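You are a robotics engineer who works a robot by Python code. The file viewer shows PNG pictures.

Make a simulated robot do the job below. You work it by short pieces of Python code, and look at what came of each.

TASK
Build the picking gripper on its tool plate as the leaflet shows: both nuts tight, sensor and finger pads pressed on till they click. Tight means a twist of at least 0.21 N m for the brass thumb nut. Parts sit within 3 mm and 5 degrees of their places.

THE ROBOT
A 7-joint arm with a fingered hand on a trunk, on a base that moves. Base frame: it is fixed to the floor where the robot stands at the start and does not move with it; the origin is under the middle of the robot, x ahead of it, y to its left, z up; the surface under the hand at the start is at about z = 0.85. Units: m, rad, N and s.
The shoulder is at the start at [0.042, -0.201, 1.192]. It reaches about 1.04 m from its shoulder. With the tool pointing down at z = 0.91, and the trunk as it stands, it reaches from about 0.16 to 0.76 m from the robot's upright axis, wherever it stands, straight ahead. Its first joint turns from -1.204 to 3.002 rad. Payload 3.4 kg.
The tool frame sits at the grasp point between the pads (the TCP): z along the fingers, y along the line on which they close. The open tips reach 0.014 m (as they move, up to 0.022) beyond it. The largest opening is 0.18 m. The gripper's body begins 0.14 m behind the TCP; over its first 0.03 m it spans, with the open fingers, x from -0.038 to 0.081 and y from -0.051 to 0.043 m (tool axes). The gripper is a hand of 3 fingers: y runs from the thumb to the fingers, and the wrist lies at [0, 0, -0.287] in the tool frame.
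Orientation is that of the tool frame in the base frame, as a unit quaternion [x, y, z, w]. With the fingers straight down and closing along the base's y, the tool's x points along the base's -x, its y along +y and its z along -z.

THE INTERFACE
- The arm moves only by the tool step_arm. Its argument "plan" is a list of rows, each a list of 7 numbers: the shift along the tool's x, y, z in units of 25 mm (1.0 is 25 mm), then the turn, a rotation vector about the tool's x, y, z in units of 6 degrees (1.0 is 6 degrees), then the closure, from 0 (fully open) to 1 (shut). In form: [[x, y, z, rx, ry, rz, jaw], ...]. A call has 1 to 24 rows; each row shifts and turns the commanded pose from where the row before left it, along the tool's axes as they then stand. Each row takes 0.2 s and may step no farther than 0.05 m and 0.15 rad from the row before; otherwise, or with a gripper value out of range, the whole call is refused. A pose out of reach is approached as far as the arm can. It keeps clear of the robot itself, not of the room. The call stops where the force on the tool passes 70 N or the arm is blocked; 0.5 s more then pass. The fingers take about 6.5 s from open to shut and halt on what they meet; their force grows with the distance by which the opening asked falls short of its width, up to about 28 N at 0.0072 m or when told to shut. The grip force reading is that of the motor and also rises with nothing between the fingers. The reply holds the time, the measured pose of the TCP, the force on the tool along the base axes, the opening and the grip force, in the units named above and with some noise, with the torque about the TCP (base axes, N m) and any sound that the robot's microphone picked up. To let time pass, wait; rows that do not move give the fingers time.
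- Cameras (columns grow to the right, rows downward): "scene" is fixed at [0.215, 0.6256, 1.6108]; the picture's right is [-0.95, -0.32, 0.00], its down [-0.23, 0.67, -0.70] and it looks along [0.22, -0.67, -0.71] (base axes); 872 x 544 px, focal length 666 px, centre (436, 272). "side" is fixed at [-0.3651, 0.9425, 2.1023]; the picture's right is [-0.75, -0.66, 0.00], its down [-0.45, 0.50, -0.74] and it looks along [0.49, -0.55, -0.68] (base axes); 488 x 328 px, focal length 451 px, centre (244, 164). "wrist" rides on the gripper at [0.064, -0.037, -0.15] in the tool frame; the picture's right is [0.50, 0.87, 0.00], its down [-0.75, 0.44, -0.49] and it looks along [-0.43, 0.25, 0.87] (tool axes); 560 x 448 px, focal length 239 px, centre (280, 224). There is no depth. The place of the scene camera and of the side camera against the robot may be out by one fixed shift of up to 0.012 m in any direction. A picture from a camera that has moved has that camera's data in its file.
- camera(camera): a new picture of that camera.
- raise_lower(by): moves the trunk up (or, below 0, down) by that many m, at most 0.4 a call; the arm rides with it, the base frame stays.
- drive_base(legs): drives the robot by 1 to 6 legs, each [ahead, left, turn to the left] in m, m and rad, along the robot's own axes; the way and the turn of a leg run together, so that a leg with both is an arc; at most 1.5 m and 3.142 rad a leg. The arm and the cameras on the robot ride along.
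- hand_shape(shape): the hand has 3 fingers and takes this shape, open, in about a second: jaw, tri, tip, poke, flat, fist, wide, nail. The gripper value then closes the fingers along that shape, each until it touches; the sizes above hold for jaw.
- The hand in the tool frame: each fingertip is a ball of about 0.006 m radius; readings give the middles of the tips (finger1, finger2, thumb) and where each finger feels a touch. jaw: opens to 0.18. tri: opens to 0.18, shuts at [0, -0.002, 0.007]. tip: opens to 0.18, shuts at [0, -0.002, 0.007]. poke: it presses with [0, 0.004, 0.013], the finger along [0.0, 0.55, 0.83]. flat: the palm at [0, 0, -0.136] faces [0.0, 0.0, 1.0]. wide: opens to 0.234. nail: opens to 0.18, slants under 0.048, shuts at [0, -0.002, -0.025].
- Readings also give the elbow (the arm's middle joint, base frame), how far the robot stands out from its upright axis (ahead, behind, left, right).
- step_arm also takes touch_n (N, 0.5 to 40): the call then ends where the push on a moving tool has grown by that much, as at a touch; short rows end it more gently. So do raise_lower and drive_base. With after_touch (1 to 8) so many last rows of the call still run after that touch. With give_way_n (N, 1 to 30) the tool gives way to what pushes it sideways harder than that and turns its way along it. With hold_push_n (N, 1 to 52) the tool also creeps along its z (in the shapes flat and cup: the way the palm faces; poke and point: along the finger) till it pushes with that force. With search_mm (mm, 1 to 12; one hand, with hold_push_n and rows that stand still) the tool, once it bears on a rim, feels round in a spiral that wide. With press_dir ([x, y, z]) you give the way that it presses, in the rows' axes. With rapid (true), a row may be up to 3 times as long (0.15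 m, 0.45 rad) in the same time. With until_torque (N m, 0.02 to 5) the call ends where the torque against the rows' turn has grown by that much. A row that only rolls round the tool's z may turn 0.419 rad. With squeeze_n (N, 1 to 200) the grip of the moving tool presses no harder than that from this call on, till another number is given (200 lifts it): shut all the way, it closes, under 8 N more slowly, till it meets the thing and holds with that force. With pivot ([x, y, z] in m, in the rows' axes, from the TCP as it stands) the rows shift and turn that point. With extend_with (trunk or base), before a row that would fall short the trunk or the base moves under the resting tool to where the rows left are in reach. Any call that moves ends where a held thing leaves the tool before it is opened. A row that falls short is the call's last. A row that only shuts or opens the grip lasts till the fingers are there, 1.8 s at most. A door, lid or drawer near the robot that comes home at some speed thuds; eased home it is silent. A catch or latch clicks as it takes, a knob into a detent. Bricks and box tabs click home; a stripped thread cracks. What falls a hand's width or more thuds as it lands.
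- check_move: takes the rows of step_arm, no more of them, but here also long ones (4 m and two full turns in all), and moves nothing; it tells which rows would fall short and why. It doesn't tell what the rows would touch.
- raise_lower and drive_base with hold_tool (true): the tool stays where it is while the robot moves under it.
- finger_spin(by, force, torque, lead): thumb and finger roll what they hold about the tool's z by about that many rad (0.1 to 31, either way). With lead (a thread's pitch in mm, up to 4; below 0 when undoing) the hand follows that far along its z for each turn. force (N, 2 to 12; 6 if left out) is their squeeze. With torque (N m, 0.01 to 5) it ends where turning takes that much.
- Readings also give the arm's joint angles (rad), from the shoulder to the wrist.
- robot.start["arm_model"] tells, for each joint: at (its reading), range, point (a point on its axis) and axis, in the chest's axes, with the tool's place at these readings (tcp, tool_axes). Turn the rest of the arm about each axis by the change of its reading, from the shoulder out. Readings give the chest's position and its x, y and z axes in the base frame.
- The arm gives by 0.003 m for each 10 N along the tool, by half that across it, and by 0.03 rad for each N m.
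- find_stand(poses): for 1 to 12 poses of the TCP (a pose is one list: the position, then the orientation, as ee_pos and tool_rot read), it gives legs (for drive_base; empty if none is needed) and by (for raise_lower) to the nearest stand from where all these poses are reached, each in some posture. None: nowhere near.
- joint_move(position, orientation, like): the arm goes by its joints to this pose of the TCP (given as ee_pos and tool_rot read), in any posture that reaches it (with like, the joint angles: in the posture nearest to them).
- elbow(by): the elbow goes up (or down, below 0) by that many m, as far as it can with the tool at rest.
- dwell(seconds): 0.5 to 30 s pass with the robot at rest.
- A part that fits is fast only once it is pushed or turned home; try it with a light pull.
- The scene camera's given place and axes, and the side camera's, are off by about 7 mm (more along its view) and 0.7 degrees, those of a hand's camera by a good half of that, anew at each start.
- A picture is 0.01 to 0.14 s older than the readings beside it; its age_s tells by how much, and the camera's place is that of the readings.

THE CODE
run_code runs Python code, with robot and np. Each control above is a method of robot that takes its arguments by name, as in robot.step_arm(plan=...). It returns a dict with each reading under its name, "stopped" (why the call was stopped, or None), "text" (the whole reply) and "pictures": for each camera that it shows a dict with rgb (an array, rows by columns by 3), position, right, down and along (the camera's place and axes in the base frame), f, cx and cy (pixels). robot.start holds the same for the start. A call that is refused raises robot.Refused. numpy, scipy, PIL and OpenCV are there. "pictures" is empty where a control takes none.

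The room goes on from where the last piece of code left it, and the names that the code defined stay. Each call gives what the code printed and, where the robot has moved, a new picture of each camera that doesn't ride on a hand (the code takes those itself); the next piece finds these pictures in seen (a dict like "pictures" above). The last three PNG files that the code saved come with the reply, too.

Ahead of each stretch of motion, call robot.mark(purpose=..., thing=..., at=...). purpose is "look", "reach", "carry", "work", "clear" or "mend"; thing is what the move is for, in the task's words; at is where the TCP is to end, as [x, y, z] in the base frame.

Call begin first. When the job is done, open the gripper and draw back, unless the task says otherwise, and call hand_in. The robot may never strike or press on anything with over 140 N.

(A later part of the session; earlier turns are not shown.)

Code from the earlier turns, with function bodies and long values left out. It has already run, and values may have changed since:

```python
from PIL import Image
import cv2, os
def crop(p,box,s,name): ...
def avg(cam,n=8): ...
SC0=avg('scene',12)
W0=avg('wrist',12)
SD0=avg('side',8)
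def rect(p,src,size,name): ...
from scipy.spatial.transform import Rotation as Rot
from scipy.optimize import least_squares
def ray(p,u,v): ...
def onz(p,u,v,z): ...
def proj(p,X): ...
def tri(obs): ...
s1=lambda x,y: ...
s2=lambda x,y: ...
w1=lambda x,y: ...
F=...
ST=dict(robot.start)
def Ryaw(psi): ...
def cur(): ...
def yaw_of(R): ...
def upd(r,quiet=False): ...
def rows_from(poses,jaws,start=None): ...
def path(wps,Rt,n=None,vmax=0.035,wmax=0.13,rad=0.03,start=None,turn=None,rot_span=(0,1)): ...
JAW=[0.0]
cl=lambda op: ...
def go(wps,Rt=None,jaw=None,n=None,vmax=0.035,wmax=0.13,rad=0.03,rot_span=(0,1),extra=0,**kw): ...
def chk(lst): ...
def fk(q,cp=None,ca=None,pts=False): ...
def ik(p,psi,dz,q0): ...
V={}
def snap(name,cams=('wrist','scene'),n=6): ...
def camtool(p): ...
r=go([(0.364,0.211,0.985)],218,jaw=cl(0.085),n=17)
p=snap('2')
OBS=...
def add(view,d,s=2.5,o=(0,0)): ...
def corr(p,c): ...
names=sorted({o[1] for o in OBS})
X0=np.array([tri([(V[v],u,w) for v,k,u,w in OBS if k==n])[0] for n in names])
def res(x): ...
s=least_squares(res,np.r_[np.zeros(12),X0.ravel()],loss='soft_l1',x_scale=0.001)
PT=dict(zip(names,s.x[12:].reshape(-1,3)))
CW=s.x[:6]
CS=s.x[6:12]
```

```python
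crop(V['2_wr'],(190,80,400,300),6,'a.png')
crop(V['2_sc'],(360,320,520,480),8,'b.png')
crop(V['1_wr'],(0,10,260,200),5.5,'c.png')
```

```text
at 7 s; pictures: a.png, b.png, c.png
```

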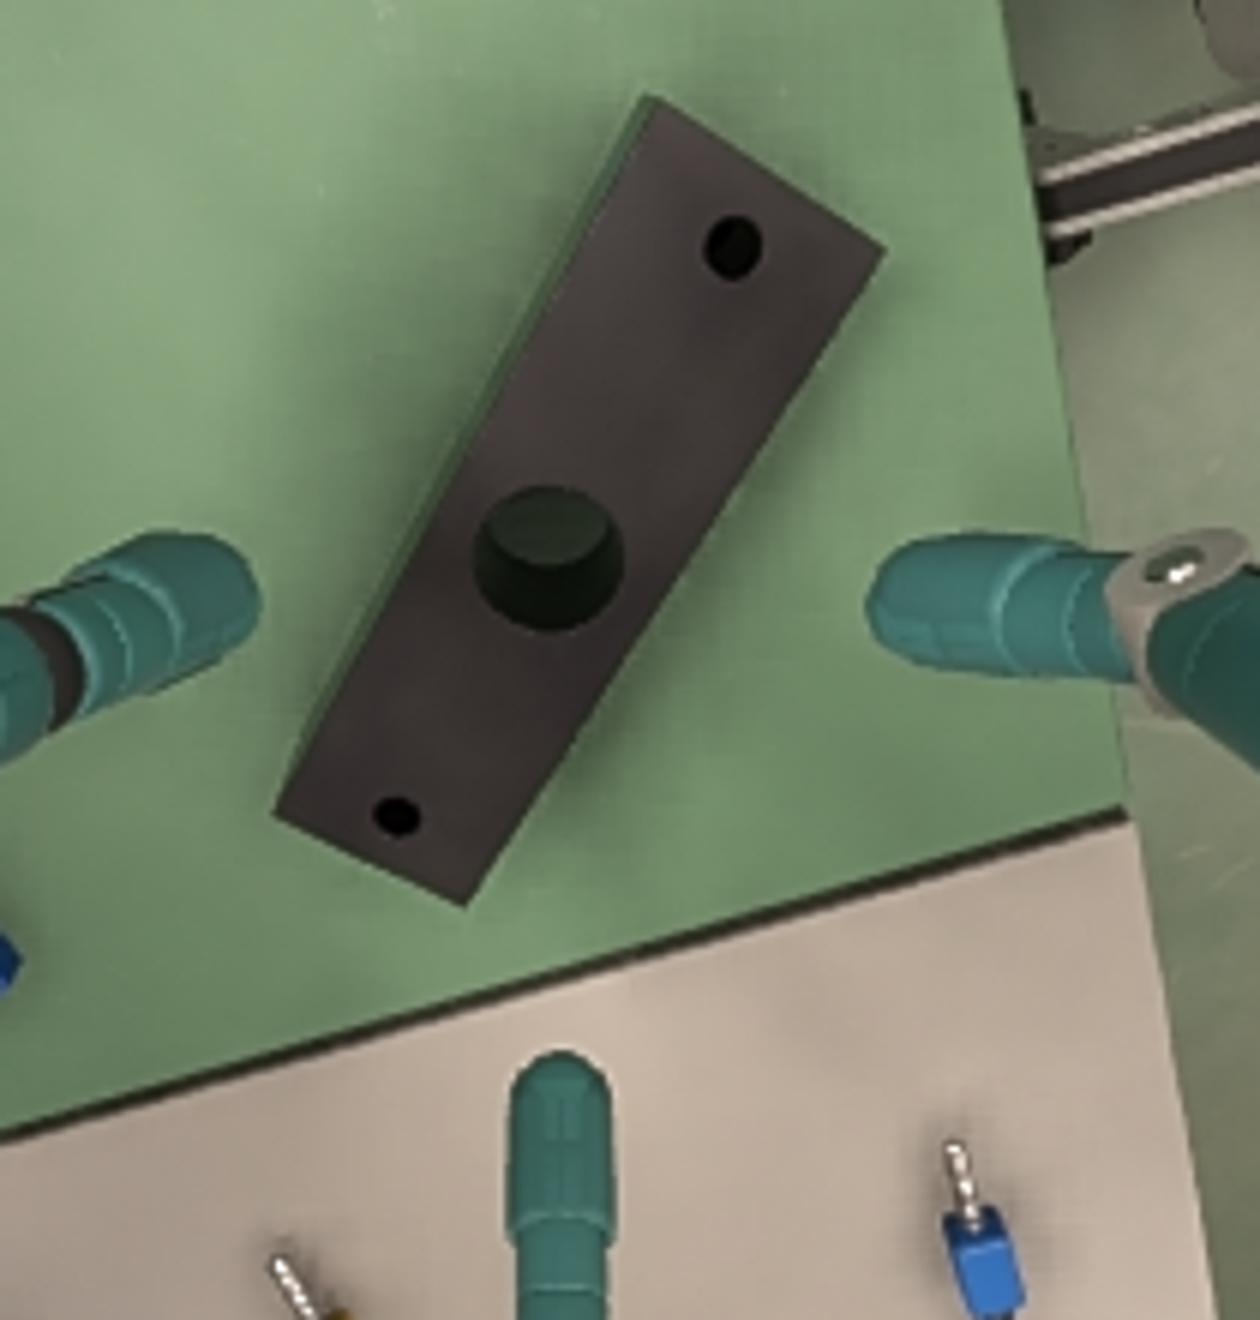

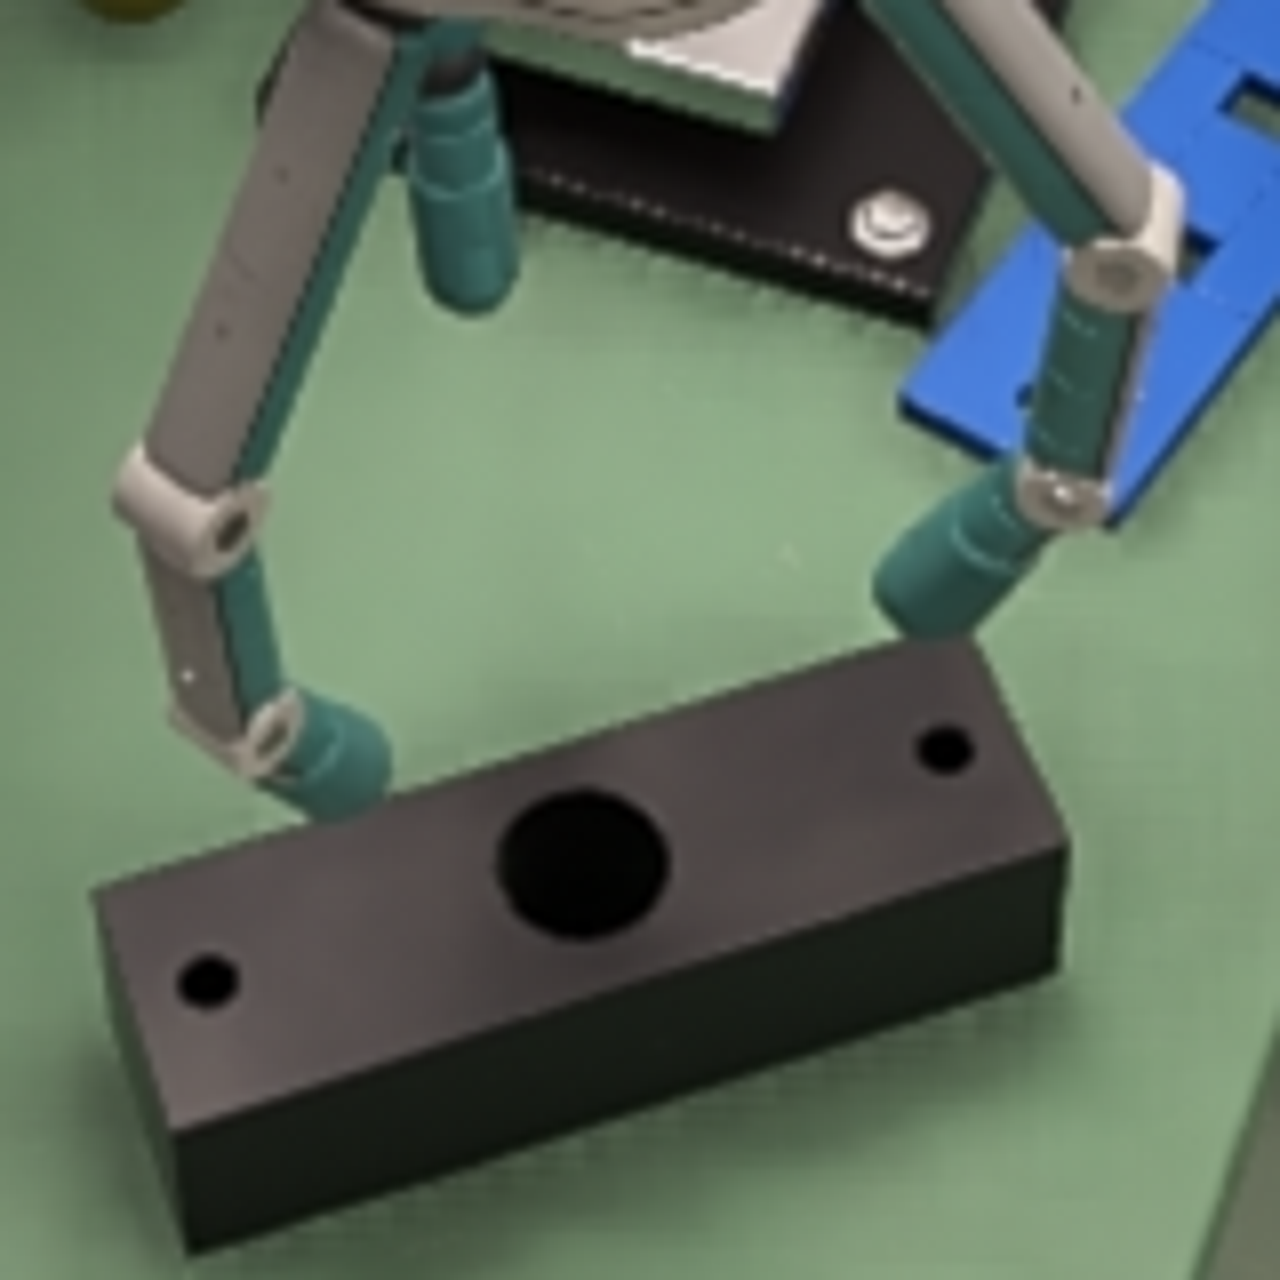

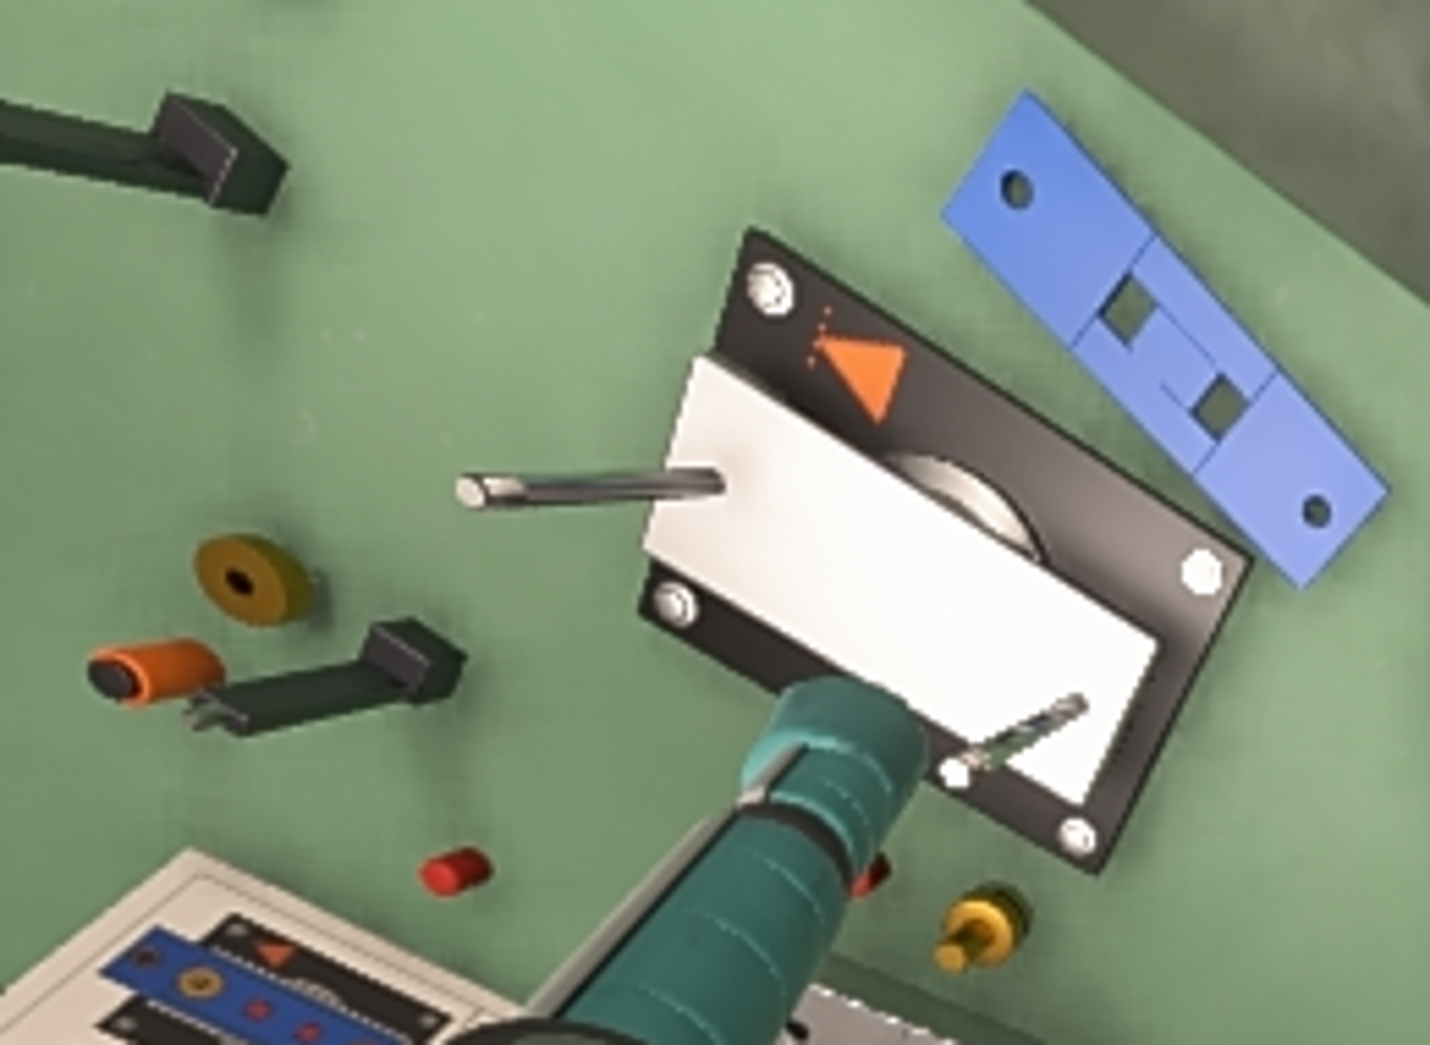

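```python
from scipy.ndimage import map_coordinates, gaussian_filter
TH={};PRI={}
def par(k,v,sig=None):
    TH[k]=float(v)
    if sig: PRI[k]=(float(v),sig)
def vec(t,k,n=6): return np.array([t[f'{k}{i}'] for i in range(n)])
for i in range(6):
    par(f'cw{i}',0,0.003 if i<3 else 0.006); par(f'cs{i}',0,0.008 if i<3 else 0.012); TH[f'cw{i}']=CW[i]; TH[f'cs{i}']=CS[i]
def regview(v):
    if v.endswith('wr') and f'{v}.0' not in TH:
        for i in range(6): par(f'{v}.{i}',0,0.0004 if i<3 else 0.001)
def cam(v,t=TH):
    regview(v)
    return corr(V[v],vec(t,'cw')+vec(t,v+'.')) if v.endswith('wr') else corr(V[v],vec(t,'cs'))
# primitives in an object's frame: ('box',x0,x1,y0,y1,z0,z1,flags) ('circ',x,y,z,r) ('cyl',x,y,z0,z1,r,flags) ('rect',x0,x1,y0,y1,z)
def seg(a,b,n):
    a=np.array(a);b=np.array(b);s=((np.arange(n)+0.5)/n*0.84+0.08)[:,None]; return a+(b-a)*s,np.tile((b-a)/np.linalg.norm(b-a),(n,1))
def samples(prims,c):
    P=[];T=[];M=[]
    def put(pt,m): P.append(pt[0]);T.append(pt[1]);M.append(np.broadcast_to(m,len(pt[0])))
    def circ(x,y,z,r,n=20):
        a=np.arange(n)*2*np.pi/n; return np.c_[x+r*np.cos(a),y+r*np.sin(a),np.full(n,z)],np.c_[-np.sin(a),np.cos(a),0*a]
    for q in prims:
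        if q[0] in('box','rect'):
            x0,x1,y0,y1=q[1:5]; z0,z1=(q[5],q[6]) if q[0]=='box' else (q[5],q[5]); fl=q[7] if q[0]=='box' else 't'
            C=[(x0,y0),(x1,y0),(x1,y1),(x0,y1)]; fv=[c[1]<y0,c[0]>x1,c[1]>y1,c[0]<x0]
            for i in range(4):
                a,b=C[i],C[(i+1)%4]; n=(16 if i%2==0 else 8) if (q[0]=='box' and 's' not in fl) else 5
                if 't' in fl: put(seg((*a,z1),(*b,z1),n),True)
                if 'b' in fl: put(seg((*a,z0),(*b,z0),n),fv[i])
                if 'v' in fl: put(seg((*a,z0),(*a,z1),8),fv[i]!=fv[i-1])
        elif q[0]=='circ': put(circ(*q[1:]),True)
        elif q[0]=='cyl':
            x,y,z0,z1,r,fl=q[1:]; d=np.array([c[0]-x,c[1]-y]); D=np.linalg.norm(d); d/=D; n_=np.array([-d[1],d[0]]); k=min(r/D,0.99)
            if 't' in fl: put(circ(x,y,z1,r),True)
            if 'b' in fl:
                pt=circ(x,y,z0,r); put(pt,(pt[0][:,:2]-[x,y])@d>r*(k+0.1))
            if 'f' in fl:
                pt=circ(x,y,z1,r); put(pt,(pt[0][:,:2]-[x,y])@d<r*k)
            if 'v' in fl:
                for sg in(1,-1):
                    e=np.array([x,y])+r*(k*d+sg*np.sqrt(1-k*k)*n_); put(seg((*e,z0),(*e,z1),12),D>r*1.5)
    return np.vstack(P),np.vstack(T),np.concatenate(M)
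MOD={};POSE={}
def flat(name,x,y,yaw,fixyaw=False):
    par(name+'.x',x,0.02);par(name+'.y',y,0.02);par(name+'.a',np.radians(yaw),1e-4 if fixyaw else 0.3)
    POSE[name]=lambda t,v:(np.array([t[name+'.x'],t[name+'.y'],t['zt']]),Rot.from_rotvec([0,0,t[name+'.a']]).as_matrix())
def flat2(name,a,b):
    a=PT[a];b=PT[b]; flat(name,*((a+b)/2)[:2],np.degrees(np.arctan2(*(b-a)[1::-1])))
par('zt',0.851,0.005)
for k,v in dict(hs=0.06,hr=0.0042,L=0.072,W=0.022,blk_h=0.038,bore=0.012,gd_h=0.027,gd_W=0.02,cov_h=0.006,lp_h=0.008,lp_L=0.11,lp_r=0.0065,bp_L=0.084,bp_W=0.0635,bp_h=0.01,tp_L=0.073,tp_W=0.031,tp_h=0.04,rod_h=0.143,rod_r=0.003).items(): par(k,v,0.005)
holes=lambda t,z:[('circ',s*t['hs'],0,z,t['hr']) for s in(1,-1)]
MOD['blk']=lambda t:[('box',-t['L'],t['L'],-t['W'],t['W'],0,t['blk_h'],'tb'),('circ',0,0,t['blk_h'],t['bore'])]+holes(t,t['blk_h'])
MOD['gd']=lambda t:[('box',-t['L'],t['L'],-t['gd_W'],t['gd_W'],0,t['gd_h'],'t')]+holes(t,t['gd_h'])
MOD['cov']=lambda t:[('box',-t['L'],t['L'],-t['W'],t['W'],0,t['cov_h'],'t')]+holes(t,t['cov_h'])
MOD['lp']=lambda t:[('box',-t['L'],t['lp_L'],-t['W'],t['W'],0,t['lp_h'],'t'),('circ',0,0,t['lp_h'],t['lp_r'])]+holes(t,t['lp_h'])
MOD['base']=lambda t:[('box',-t['bp_L'],t['bp_L'],-t['bp_W'],t['bp_W'],0,t['bp_h'],'tb'),('box',-t['tp_L'],t['tp_L'],-t['tp_W'],t['tp_W'],0,t['tp_h'],'t')]+[('cyl',s*t['hs'],0,t['tp_h'],t['rod_h'],t['rod_r'],'vf') for s in(1,-1)]
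flat2('blk','blk_h2','blk_h1');flat2('gd','gd_h1','gd_h2');flat2('cov','cov_h1','cov_h2');flat2('lp','lp_h1','lp_h2');flat2('base','rodB_top','rodA_top')
def world(item,t=TH,C=None):
    v,m,po=item[:3]; C=C or cam(v,t); p,R=POSE[po](t,v); P,T,M=samples(MOD[m](t),R.T@(C['position']-p)); return C,P@R.T+p,T@R.T,M
MEAS={};MASK={}
def measure(item,rng=2.0,thr=9):
    C,P,T,M=world(item); v=item[0]
    if 'fl' not in V[v]: V[v]['fl']=gaussian_filter(V[v]['rgb'].astype(float),(0.5,0.5,0))
    im=V[v]['fl']; u=proj(C,P); tt=proj(C,P+T*1e-4)-u; tt/=np.linalg.norm(tt,axis=1)[:,None]+1e-12; n=np.c_[-tt[:,1],tt[:,0]]
    ok=M&(u[:,0]>3)&(u[:,1]>3)&(u[:,0]<im.shape[1]-3)&(u[:,1]<im.shape[0]-3)&((P-C['position'])@C['along']>0.02)
    if v in MASK:
        ui=np.clip(u.astype(int),0,[im.shape[1]-1,im.shape[0]-1]); ok&=MASK[v][ui[:,1],ui[:,0]]==0
    s=np.arange(-rng-0.5,rng+0.51,0.125)
    def prof(off):
        q=u[:,None]+n[:,None]*s[None,:,None]+tt[:,None]*off-0.5
        return np.stack([map_coordinates(im[...,c],[q[...,1],q[...,0]],order=1,mode='nearest') for c in range(3)],-1)
    a,b,c=prof(-0.7),prof(0),prof(0.7); pr=(a+b+c)/3
    g=np.linalg.norm(pr[:,8:]-pr[:,:-8],axis=2); gt=np.linalg.norm(c-a,axis=2)[:,4:-4]/1.4; ss=s[4:-4]
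    from scipy.ndimage import gaussian_filter1d
    g=gaussian_filter1d(g,2,axis=1,mode='nearest')
    j=g.argmax(1); I=np.arange(len(j)); ok&=(j>0)&(j<len(ss)-1)&(g[I,j]>thr)&(gt[I,j]<0.5*g[I,j])
    MEAS[item]=(np.where(ok)[0],(u+n*ss[j][:,None])[ok],n[ok])
def item_res(item,t):
    C,P,T,M=world(item,t); i,q,n=MEAS[item]; return ((proj(C,P[i])-q)*n).sum(1)/0.4
class Rec(dict):
    def __init__(s,d): super().__init__(d); s.used=set()
    def __getitem__(s,k): s.used.add(k); return dict.__getitem__(s,k)
def solve(items,free=None,extra=(),it=3):
    for x in items: regview(x[0])
    fs=[(lambda t,x=x:item_res(x,t)) for x in items]+list(extra); deps=[]
    for f in fs:
        r=Rec(TH); f(r); deps.append([k for k in r.used if free is None or free(k)])
    keys=sorted(set(sum(deps,[]))); ix={k:i for i,k in enumerate(keys)}
    for _ in range(it):
        H=np.zeros((len(keys),)*2);g=np.zeros(len(keys));al=[]
        for f,d in zip(fs,deps):
            r=f(TH); al.append(r)
            if not len(r) or not d: continue
            J=np.zeros((len(r),len(d)))
            for j,k in enumerate(d):
                o=TH[k];TH[k]=o+1e-6;J[:,j]=(f(TH)-r)/1e-6;TH[k]=o
            w=1/(1+(r/1.5)**2) if f not in extra else 1/np.sqrt(1+(r/2)**2); I=[ix[k] for k in d]; H[np.ix_(I,I)]+=J.T@(J*w[:,None]); g[I]+=J.T@(w*r)
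        for k in keys:
            m,sg=PRI.get(k,(TH[k],1)); H[ix[k],ix[k]]+=1/sg**2; g[ix[k]]+=(TH[k]-m)/sg**2
        dx=-np.linalg.solve(H,g)
        for k in keys: TH[k]+=dx[ix[k]]
    al=np.concatenate(al); return dict(zip(keys,np.sqrt(np.diag(np.linalg.inv(H))))),np.median(np.abs(al))*0.4,len(al)
def fit(items,free=None,extra=(),rngs=(3,2,1.5,1.2),show=None,it=2):
    for g in rngs:
        for x in items: measure(x,g)
        sg,e,n=solve(items,free,extra,it)
    print('med px %.3f n %d'%(e,n),' '.join('%s=%.4f(%.1f)'%(k,TH[k],sg[k]*1000) for k in sg if (show(k) if show else '_wr.' not in k)))
def overlay(v,items,box,s,name):
    im=Image.fromarray(V[v]['rgb']).crop(box); im=np.array(im.resize((int(im.width*s),int(im.height*s)),Image.BICUBIC))
    for x in items:
        if x[0]!=v: continue
        C,P,T,M=world(x); u=(proj(C,P)-box[:2])*s; used=set(MEAS[x][0]) if x in MEAS else set()
        for i in np.where(M)[0]:
            if np.abs(u[i]).max()<1e4: cv2.circle(im,(int(u[i,0]),int(u[i,1])),2,(255,255,0) if i in used else (255,0,255),-1)
    Image.fromarray(im).save(name)
def fmask(v,polys,s=2.5):
    m=MASK.get(v,np.zeros(V[v]['rgb'].shape[:2],np.uint8))
    for p in polys: cv2.fillPoly(m,[np.int32(np.array(p)/s)],1)
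    MASK[v]=m
op=[[(180,1120),(175,500),(330,340),(400,320),(435,370),(330,560),(470,1120)],[(675,1120),(680,730),(735,730),(765,1120)],[(1010,1120),(1100,570),(990,360),(1050,320),(1140,370),(1265,520),(1265,1120)]]
fmask('0_wr',op);fmask('1_wr',op)
fmask('2_wr',[[(200,1120),(205,495),(550,410),(595,450),(360,590),(470,1120)]])
# nominal wrist camera in the tool frame
a=np.radians(29.5); e1=np.array([0.5,np.sqrt(3)/2,0]); er=np.array([-np.sqrt(3)/2,0.5,0]); ez=np.array([0,0,1.])
CT_R=np.c_[e1,np.cos(a)*er-np.sin(a)*ez,np.sin(a)*er+np.cos(a)*ez]; CT_p=np.array([0.0638,-0.0370,-0.1503]); print(CT_R.T)
def tool(v,t=None):
    p=V[v] if isinstance(v,str) else v
    C=corr(p,vec(t,v+'.') if t is not None else np.zeros(6)); R=np.c_[C['right'],C['down'],C['along']]@CT_R.T; return C['position']-R@CT_p,R
def tipres(v,uv,sig):
    w=v.split('_')[0]+'_wr'; regview(w)
    def f(t):
        p,R=tool(w,t); return ((proj(cam(v,t),np.array(V[v]['st']['fingertips'])@R.T+p)-uv)/sig).ravel()
    return f
EX=[tipres('2_wr',np.array([(922,603),(560,1098),(205,592)])/6+(190,80),0.6),tipres('2_sc',np.array([(920,592),(345,775),(470,272)])/8+(360,320),1.0)]
ITEMS=[(v,m,m) for v in('0_sc','0_wr','1_wr','2_wr') for m in('blk','gd','cov','lp','base')]
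import time;t0=time.time()
fit(ITEMS,extra=EX,rngs=(3,3,2,2,1.5,1.2),show=lambda k:True);print(time.time()-t0,[f(TH) for f in EX])
overlay('0_sc',ITEMS,(150,190,570,490),3.5,'a.png');overlay('2_wr',ITEMS,(0,0,360,290),4,'b.png');overlay('0_wr',ITEMS,(210,0,440,290),4,'c.png')
```

```text
[[ 0.5     0.866   0.    ]
 [-0.7538  0.4352 -0.4924]
 [-0.4265  0.2462  0.8704]]
med px 0.162 n 1732 0_wr.0=-0.0002(0.4) 0_wr.1=0.0002(0.4) 0_wr.2=0.0001(0.3) 0_wr.3=-0.0004(0.8) 0_wr.4=0.0001(0.8) 0_wr.5=-0.0004(0.7) 1_wr.0=0.0004(0.3) 1_wr.1=-0.0003(0.3) 1_wr.2=0.0002(0.3) 1_wr.3=0.0005(0.7) 1_wr.4=0.0011(0.7) 1_wr.5=0.0002(0.7) 2_wr.0=-0.0001(0.3) 2_wr.1=0.0000(0.3) 2_wr.2=-0.0004(0.4) 2_wr.3=-0.0001(0.8) 2_wr.4=-0.0013(0.8) 2_wr.5=0.0004(0.7) L=0.0723(0.1) W=0.0219(0.1) base.a=-1.6248(2.3) base.x=0.4091(0.5) base.y=-0.0191(0.5) blk.a=-2.4809(2.3) blk.x=0.3652(0.4) blk.y=0.2109(0.4) blk_h=0.0386(0.3) bore=0.0135(0.1) bp_L=0.0849(0.2) bp_W=0.0646(0.1) bp_h=0.0101(0.4) cov.a=1.2851(2.4) cov.x=0.3084(0.5) cov.y=0.0240(0.5) cov_h=0.0067(0.3) cs0=-0.0013(1.3) cs1=0.0031(1.2) cs2=0.0035(1.3) cs3=0.0006(1.2) cs4=-0.0038(1.7) cs5=0.0110(1.6) cw0=-0.0022(0.3) cw1=-0.0037(0.3) cw2=-0.0069(0.6) cw3=0.0028(0.9) cw4=-0.0040(1.4) cw5=-0.0007(2.0) gd.a=1.6250(2.6) gd.x=0.5804(0.6) gd.y=0.0463(0.6) gd_W=0.0221(0.1) gd_h=0.0288(0.3) hr=0.0043(0.0) hs=0.0599(0.1) lp.a=0.0881(2.7) lp.x=0.5995(0.6) lp.y=0.2463(0.7) lp_L=0.1119(0.3) lp_h=0.0110(0.3) lp_r=0.0066(0.1) rod_h=0.1442(0.4) rod_r=0.0036(0.1) tp_L=0.0737(0.1) tp_W=0.0313(0.1) tp_h=0.0396(0.3) zt=0.8516(0.9)
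1.8350436687469482 [array([ 0.4143, -0.6854, -0.2417, -1.0053, -0.495 ,  2.8947]), array([ 0.1991, -0.1115,  0.0525, -1.4715, -0.0001,  0.7852])]
at 7 s; pictures: a.png, b.png, c.png
```

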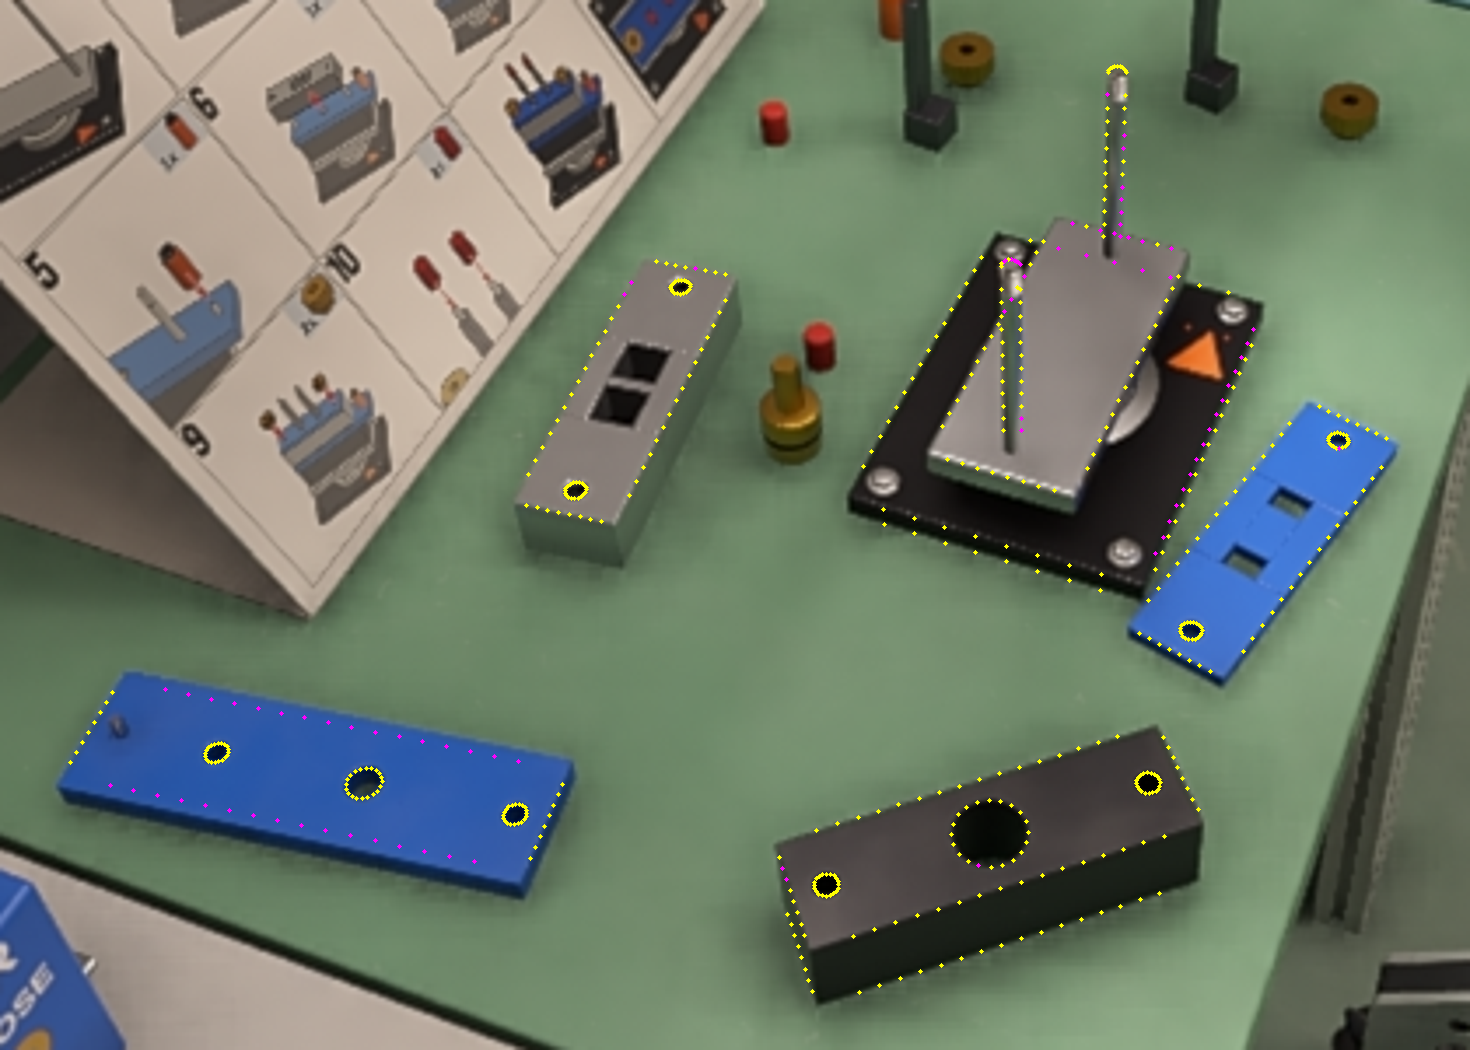

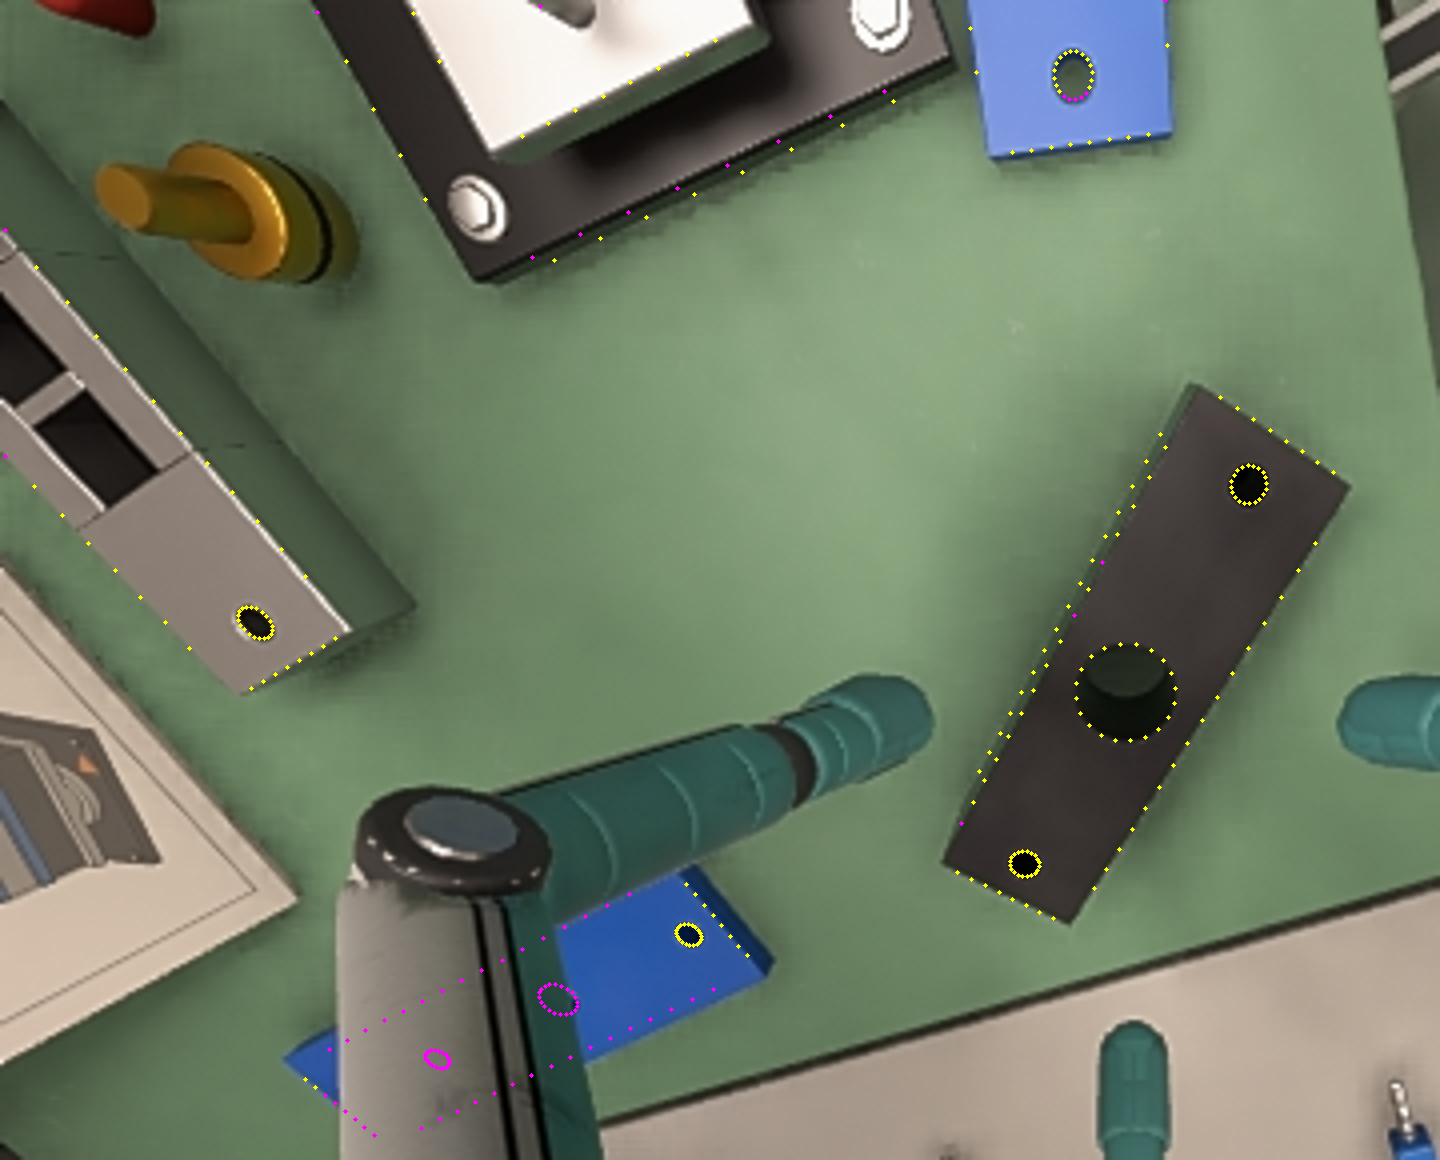

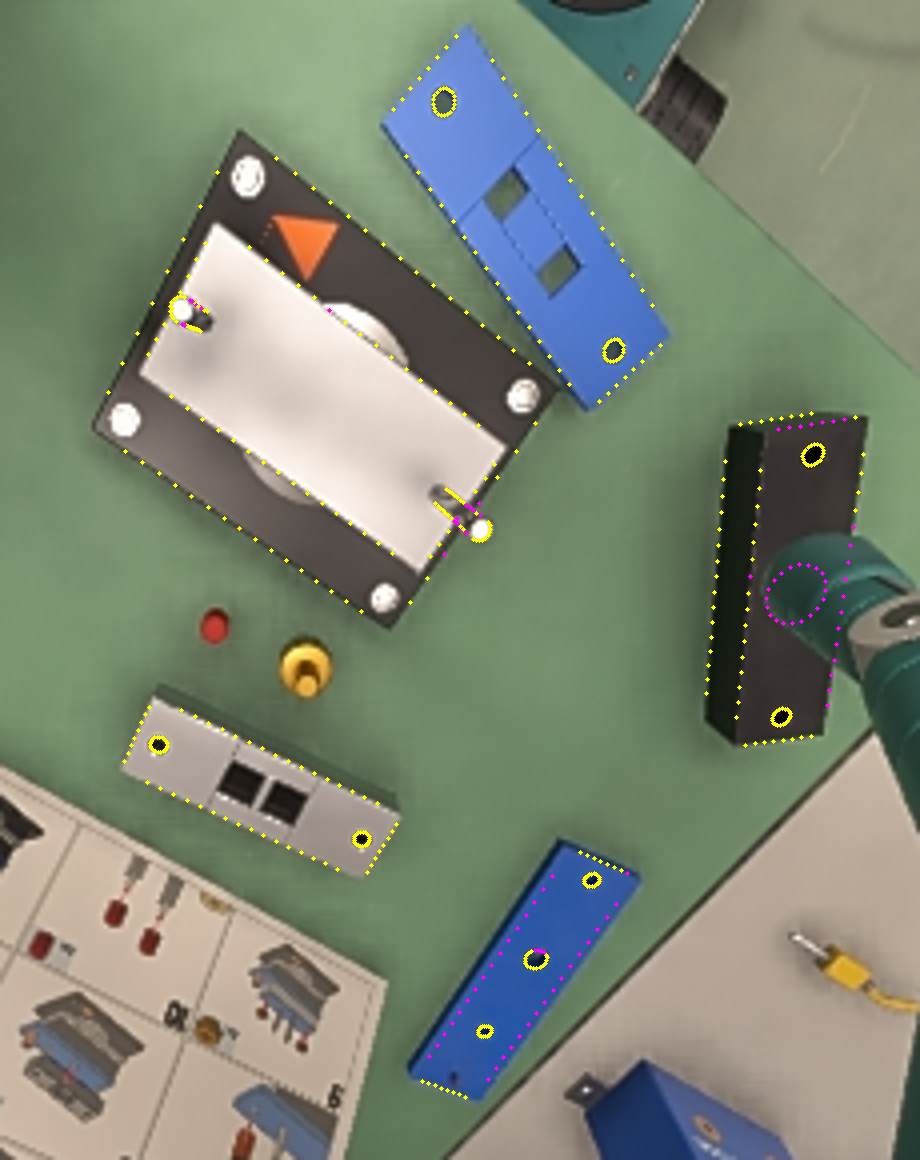

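```python
par('lp_W',0.026,0.005); TH['tp_L']=0.074
MOD['lp']=lambda t:[('box',-t['L'],t['lp_L'],-t['lp_W'],t['lp_W'],0,t['lp_h'],'t'),('circ',0,0,t['lp_h'],t['lp_r'])]+holes(t,t['lp_h'])
fit(ITEMS,extra=EX,rngs=(2,1.5,1.2))
CMP=[]
def cur():
    if ST.get('_c')!=ST['clock']:
        p,R=tool(robot.camera(camera='wrist')['pictures']['wrist']); ST['_p']=(p,Rot.from_matrix(R)); ST['_c']=ST['clock']
        CMP.append(np.r_[R.T@(np.array(ST['ee_pos'])-p),(Rot.from_matrix(R).inv()*Rot.from_quat(ST['tool_rot'])).as_rotvec()])
    return ST['_p']
def grip(n=1,jaw=1.0,**kw):
    JAW[0]=jaw; return upd(robot.step_arm(plan=[[0,0,0,0,0,0,jaw]]*n,**kw))
psi=np.degrees(TH['blk.a'])%360
g=np.array([TH['blk.x'],TH['blk.y'],0.883])+Ryaw(psi).apply([0,0.0095,0]); print(g,psi)
robot.mark(purpose='reach',thing='black cylinder block',at=g.tolist())
go([g+[0,0,0.04],g],psi,jaw=cl(0.08),vmax=0.02)
p=snap('3',('wrist',)); print(CMP)
overlay('3_wr',[('3_wr','blk','blk')],(0,0,560,448),2.5,'a.png')
```

```text
med px 0.161 n 1840 L=0.0723(0.1) W=0.0219(0.1) base.a=-1.6248(2.3) base.x=0.4091(0.5) base.y=-0.0191(0.5) blk.a=-2.4811(2.3) blk.x=0.3652(0.4) blk.y=0.2109(0.4) blk_h=0.0386(0.3) bore=0.0135(0.1) bp_L=0.0849(0.2) bp_W=0.0646(0.1) bp_h=0.0100(0.4) cov.a=1.2851(2.4) cov.x=0.3084(0.5) cov.y=0.0240(0.5) cov_h=0.0066(0.3) cs0=-0.0013(1.3) cs1=0.0029(1.2) cs2=0.0036(1.3) cs3=0.0003(1.2) cs4=-0.0039(1.7) cs5=0.0111(1.6) cw0=-0.0022(0.3) cw1=-0.0037(0.3) cw2=-0.0069(0.6) cw3=0.0028(0.9) cw4=-0.0040(1.3) cw5=-0.0006(2.0) gd.a=1.6251(2.6) gd.x=0.5804(0.6) gd.y=0.0463(0.6) gd_W=0.0221(0.1) gd_h=0.0287(0.3) hr=0.0043(0.0) hs=0.0599(0.1) lp.a=0.0877(2.5) lp.x=0.5996(0.6) lp.y=0.2463(0.7) lp_L=0.1120(0.3) lp_W=0.0270(0.1) lp_h=0.0109(0.3) lp_r=0.0066(0.1) rod_h=0.1442(0.4) rod_r=0.0036(0.1) tp_L=0.0737(0.1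) tp_W=0.0313(0.1) tp_h=0.0396(0.3) zt=0.8516(0.9)
[0.3594 0.2184 0.883 ] 217.84091587841274
t 9.2 p [0.361  0.2171 0.8972] yaw 218.07 z [ 0.0351 -0.032 ] F [-1.5, -4.0, 30.5] T [-1.22, -0.91, -0.15] op 0.0807 gf 0.0 stop None
   tips [[0.0403, 0.0243, 0.0076], [-0.0391, 0.0229, 0.0068], [-0.0003, -0.0472, 0.0062]] q [1.682, 0.37, -1.639, 2.019, 1.55, -1.545, -0.585] {'touch': [None, None, [0.0002, -0.0476, 0.0101]], "joints allow a turn about the tool's z of": [3.491, -2.269]}
[array([ 0.0003,  0.0002, -0.0009, -0.0003, -0.0016, -0.0008]), array([ 0.0007, -0.0002, -0.0011,  0.    ,  0.0009,  0.0018])]
at 9 s; pictures: scene, side, a.png
```

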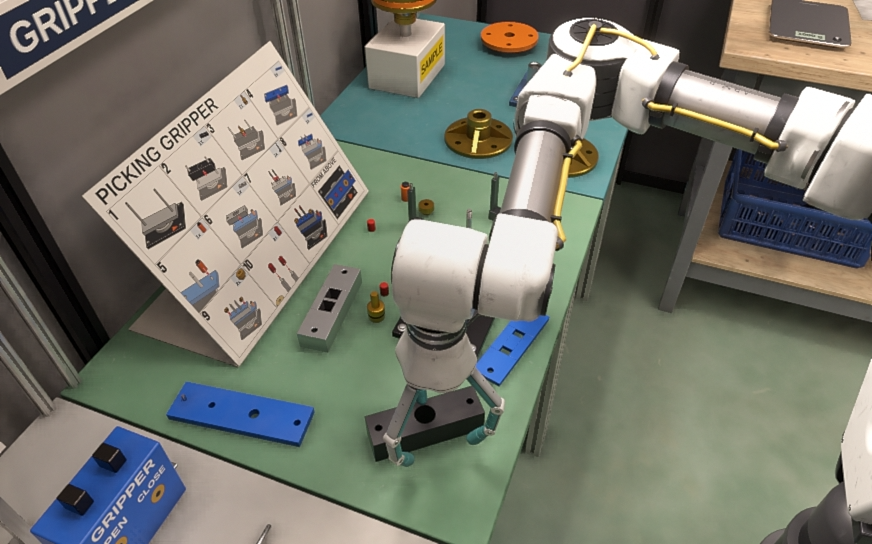

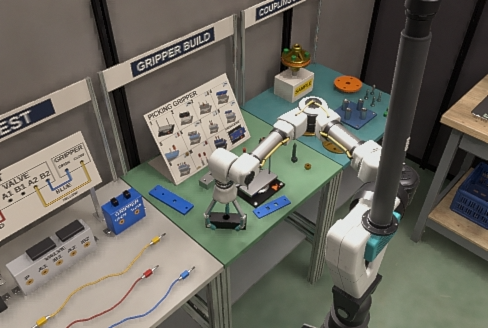

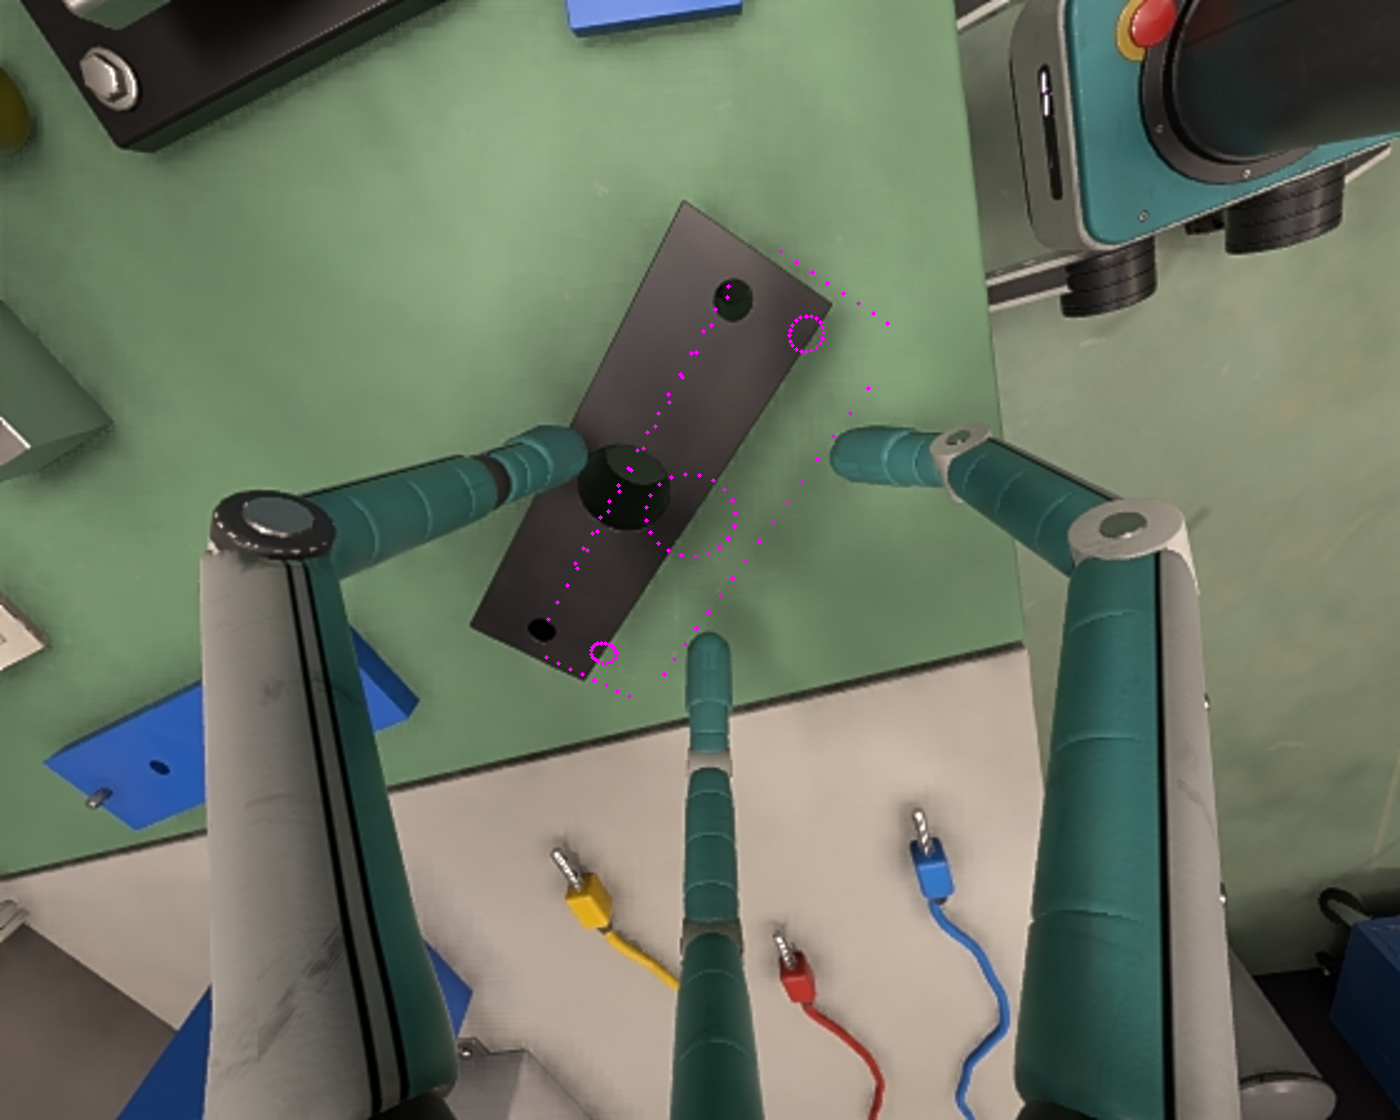

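```python
p0,R0=cur()
robot.mark(purpose='mend',thing='black cylinder block',at=(p0+[0,0,0.028]).tolist())
go([p0+[0,0,0.028]],None,vmax=0.015)
p=snap('4'); C=cam('3_wr')
a=onz(C,733/2.5,300/2.5,0.890);b=onz(C,542/2.5,629/2.5,0.890);print(a,b)
flat('blk2',*((a+b)/2)[:2],np.degrees(np.arctan2(*(a-b)[1::-1])))
it=[('4_wr','blk','blk2')]
fit(it,free=lambda k:k.startswith('blk2.'))
overlay('4_wr',it,(0,0,560,448),2.5,'a.png')
```

```text
t 10.3 p [0.3598 0.2188 0.9108] yaw 218.27 z [-0.0024 -0.0045] F [0.4, -0.1, -0.3] T [0.02, 0.0, -0.04] op 0.0773 gf 0.1 stop None
   tips [[0.0403, 0.0243, 0.0076], [-0.0391, 0.0229, 0.0068], [-0.0003, -0.0452, 0.0084]] q [1.712, 0.387, -1.614, 2.016, 1.62, -1.534, -0.614] {"joints allow a turn about the tool's z of": [3.665, -2.269]}
[0.3325 0.1596 0.89  ] [0.4279 0.2314 0.89  ]
med px 0.199 n 92 blk2.a=-2.4963(1.1) blk2.x=0.3793(0.1) blk2.y=0.1963(0.1)
at 10 s; pictures: scene, side, a.png
```

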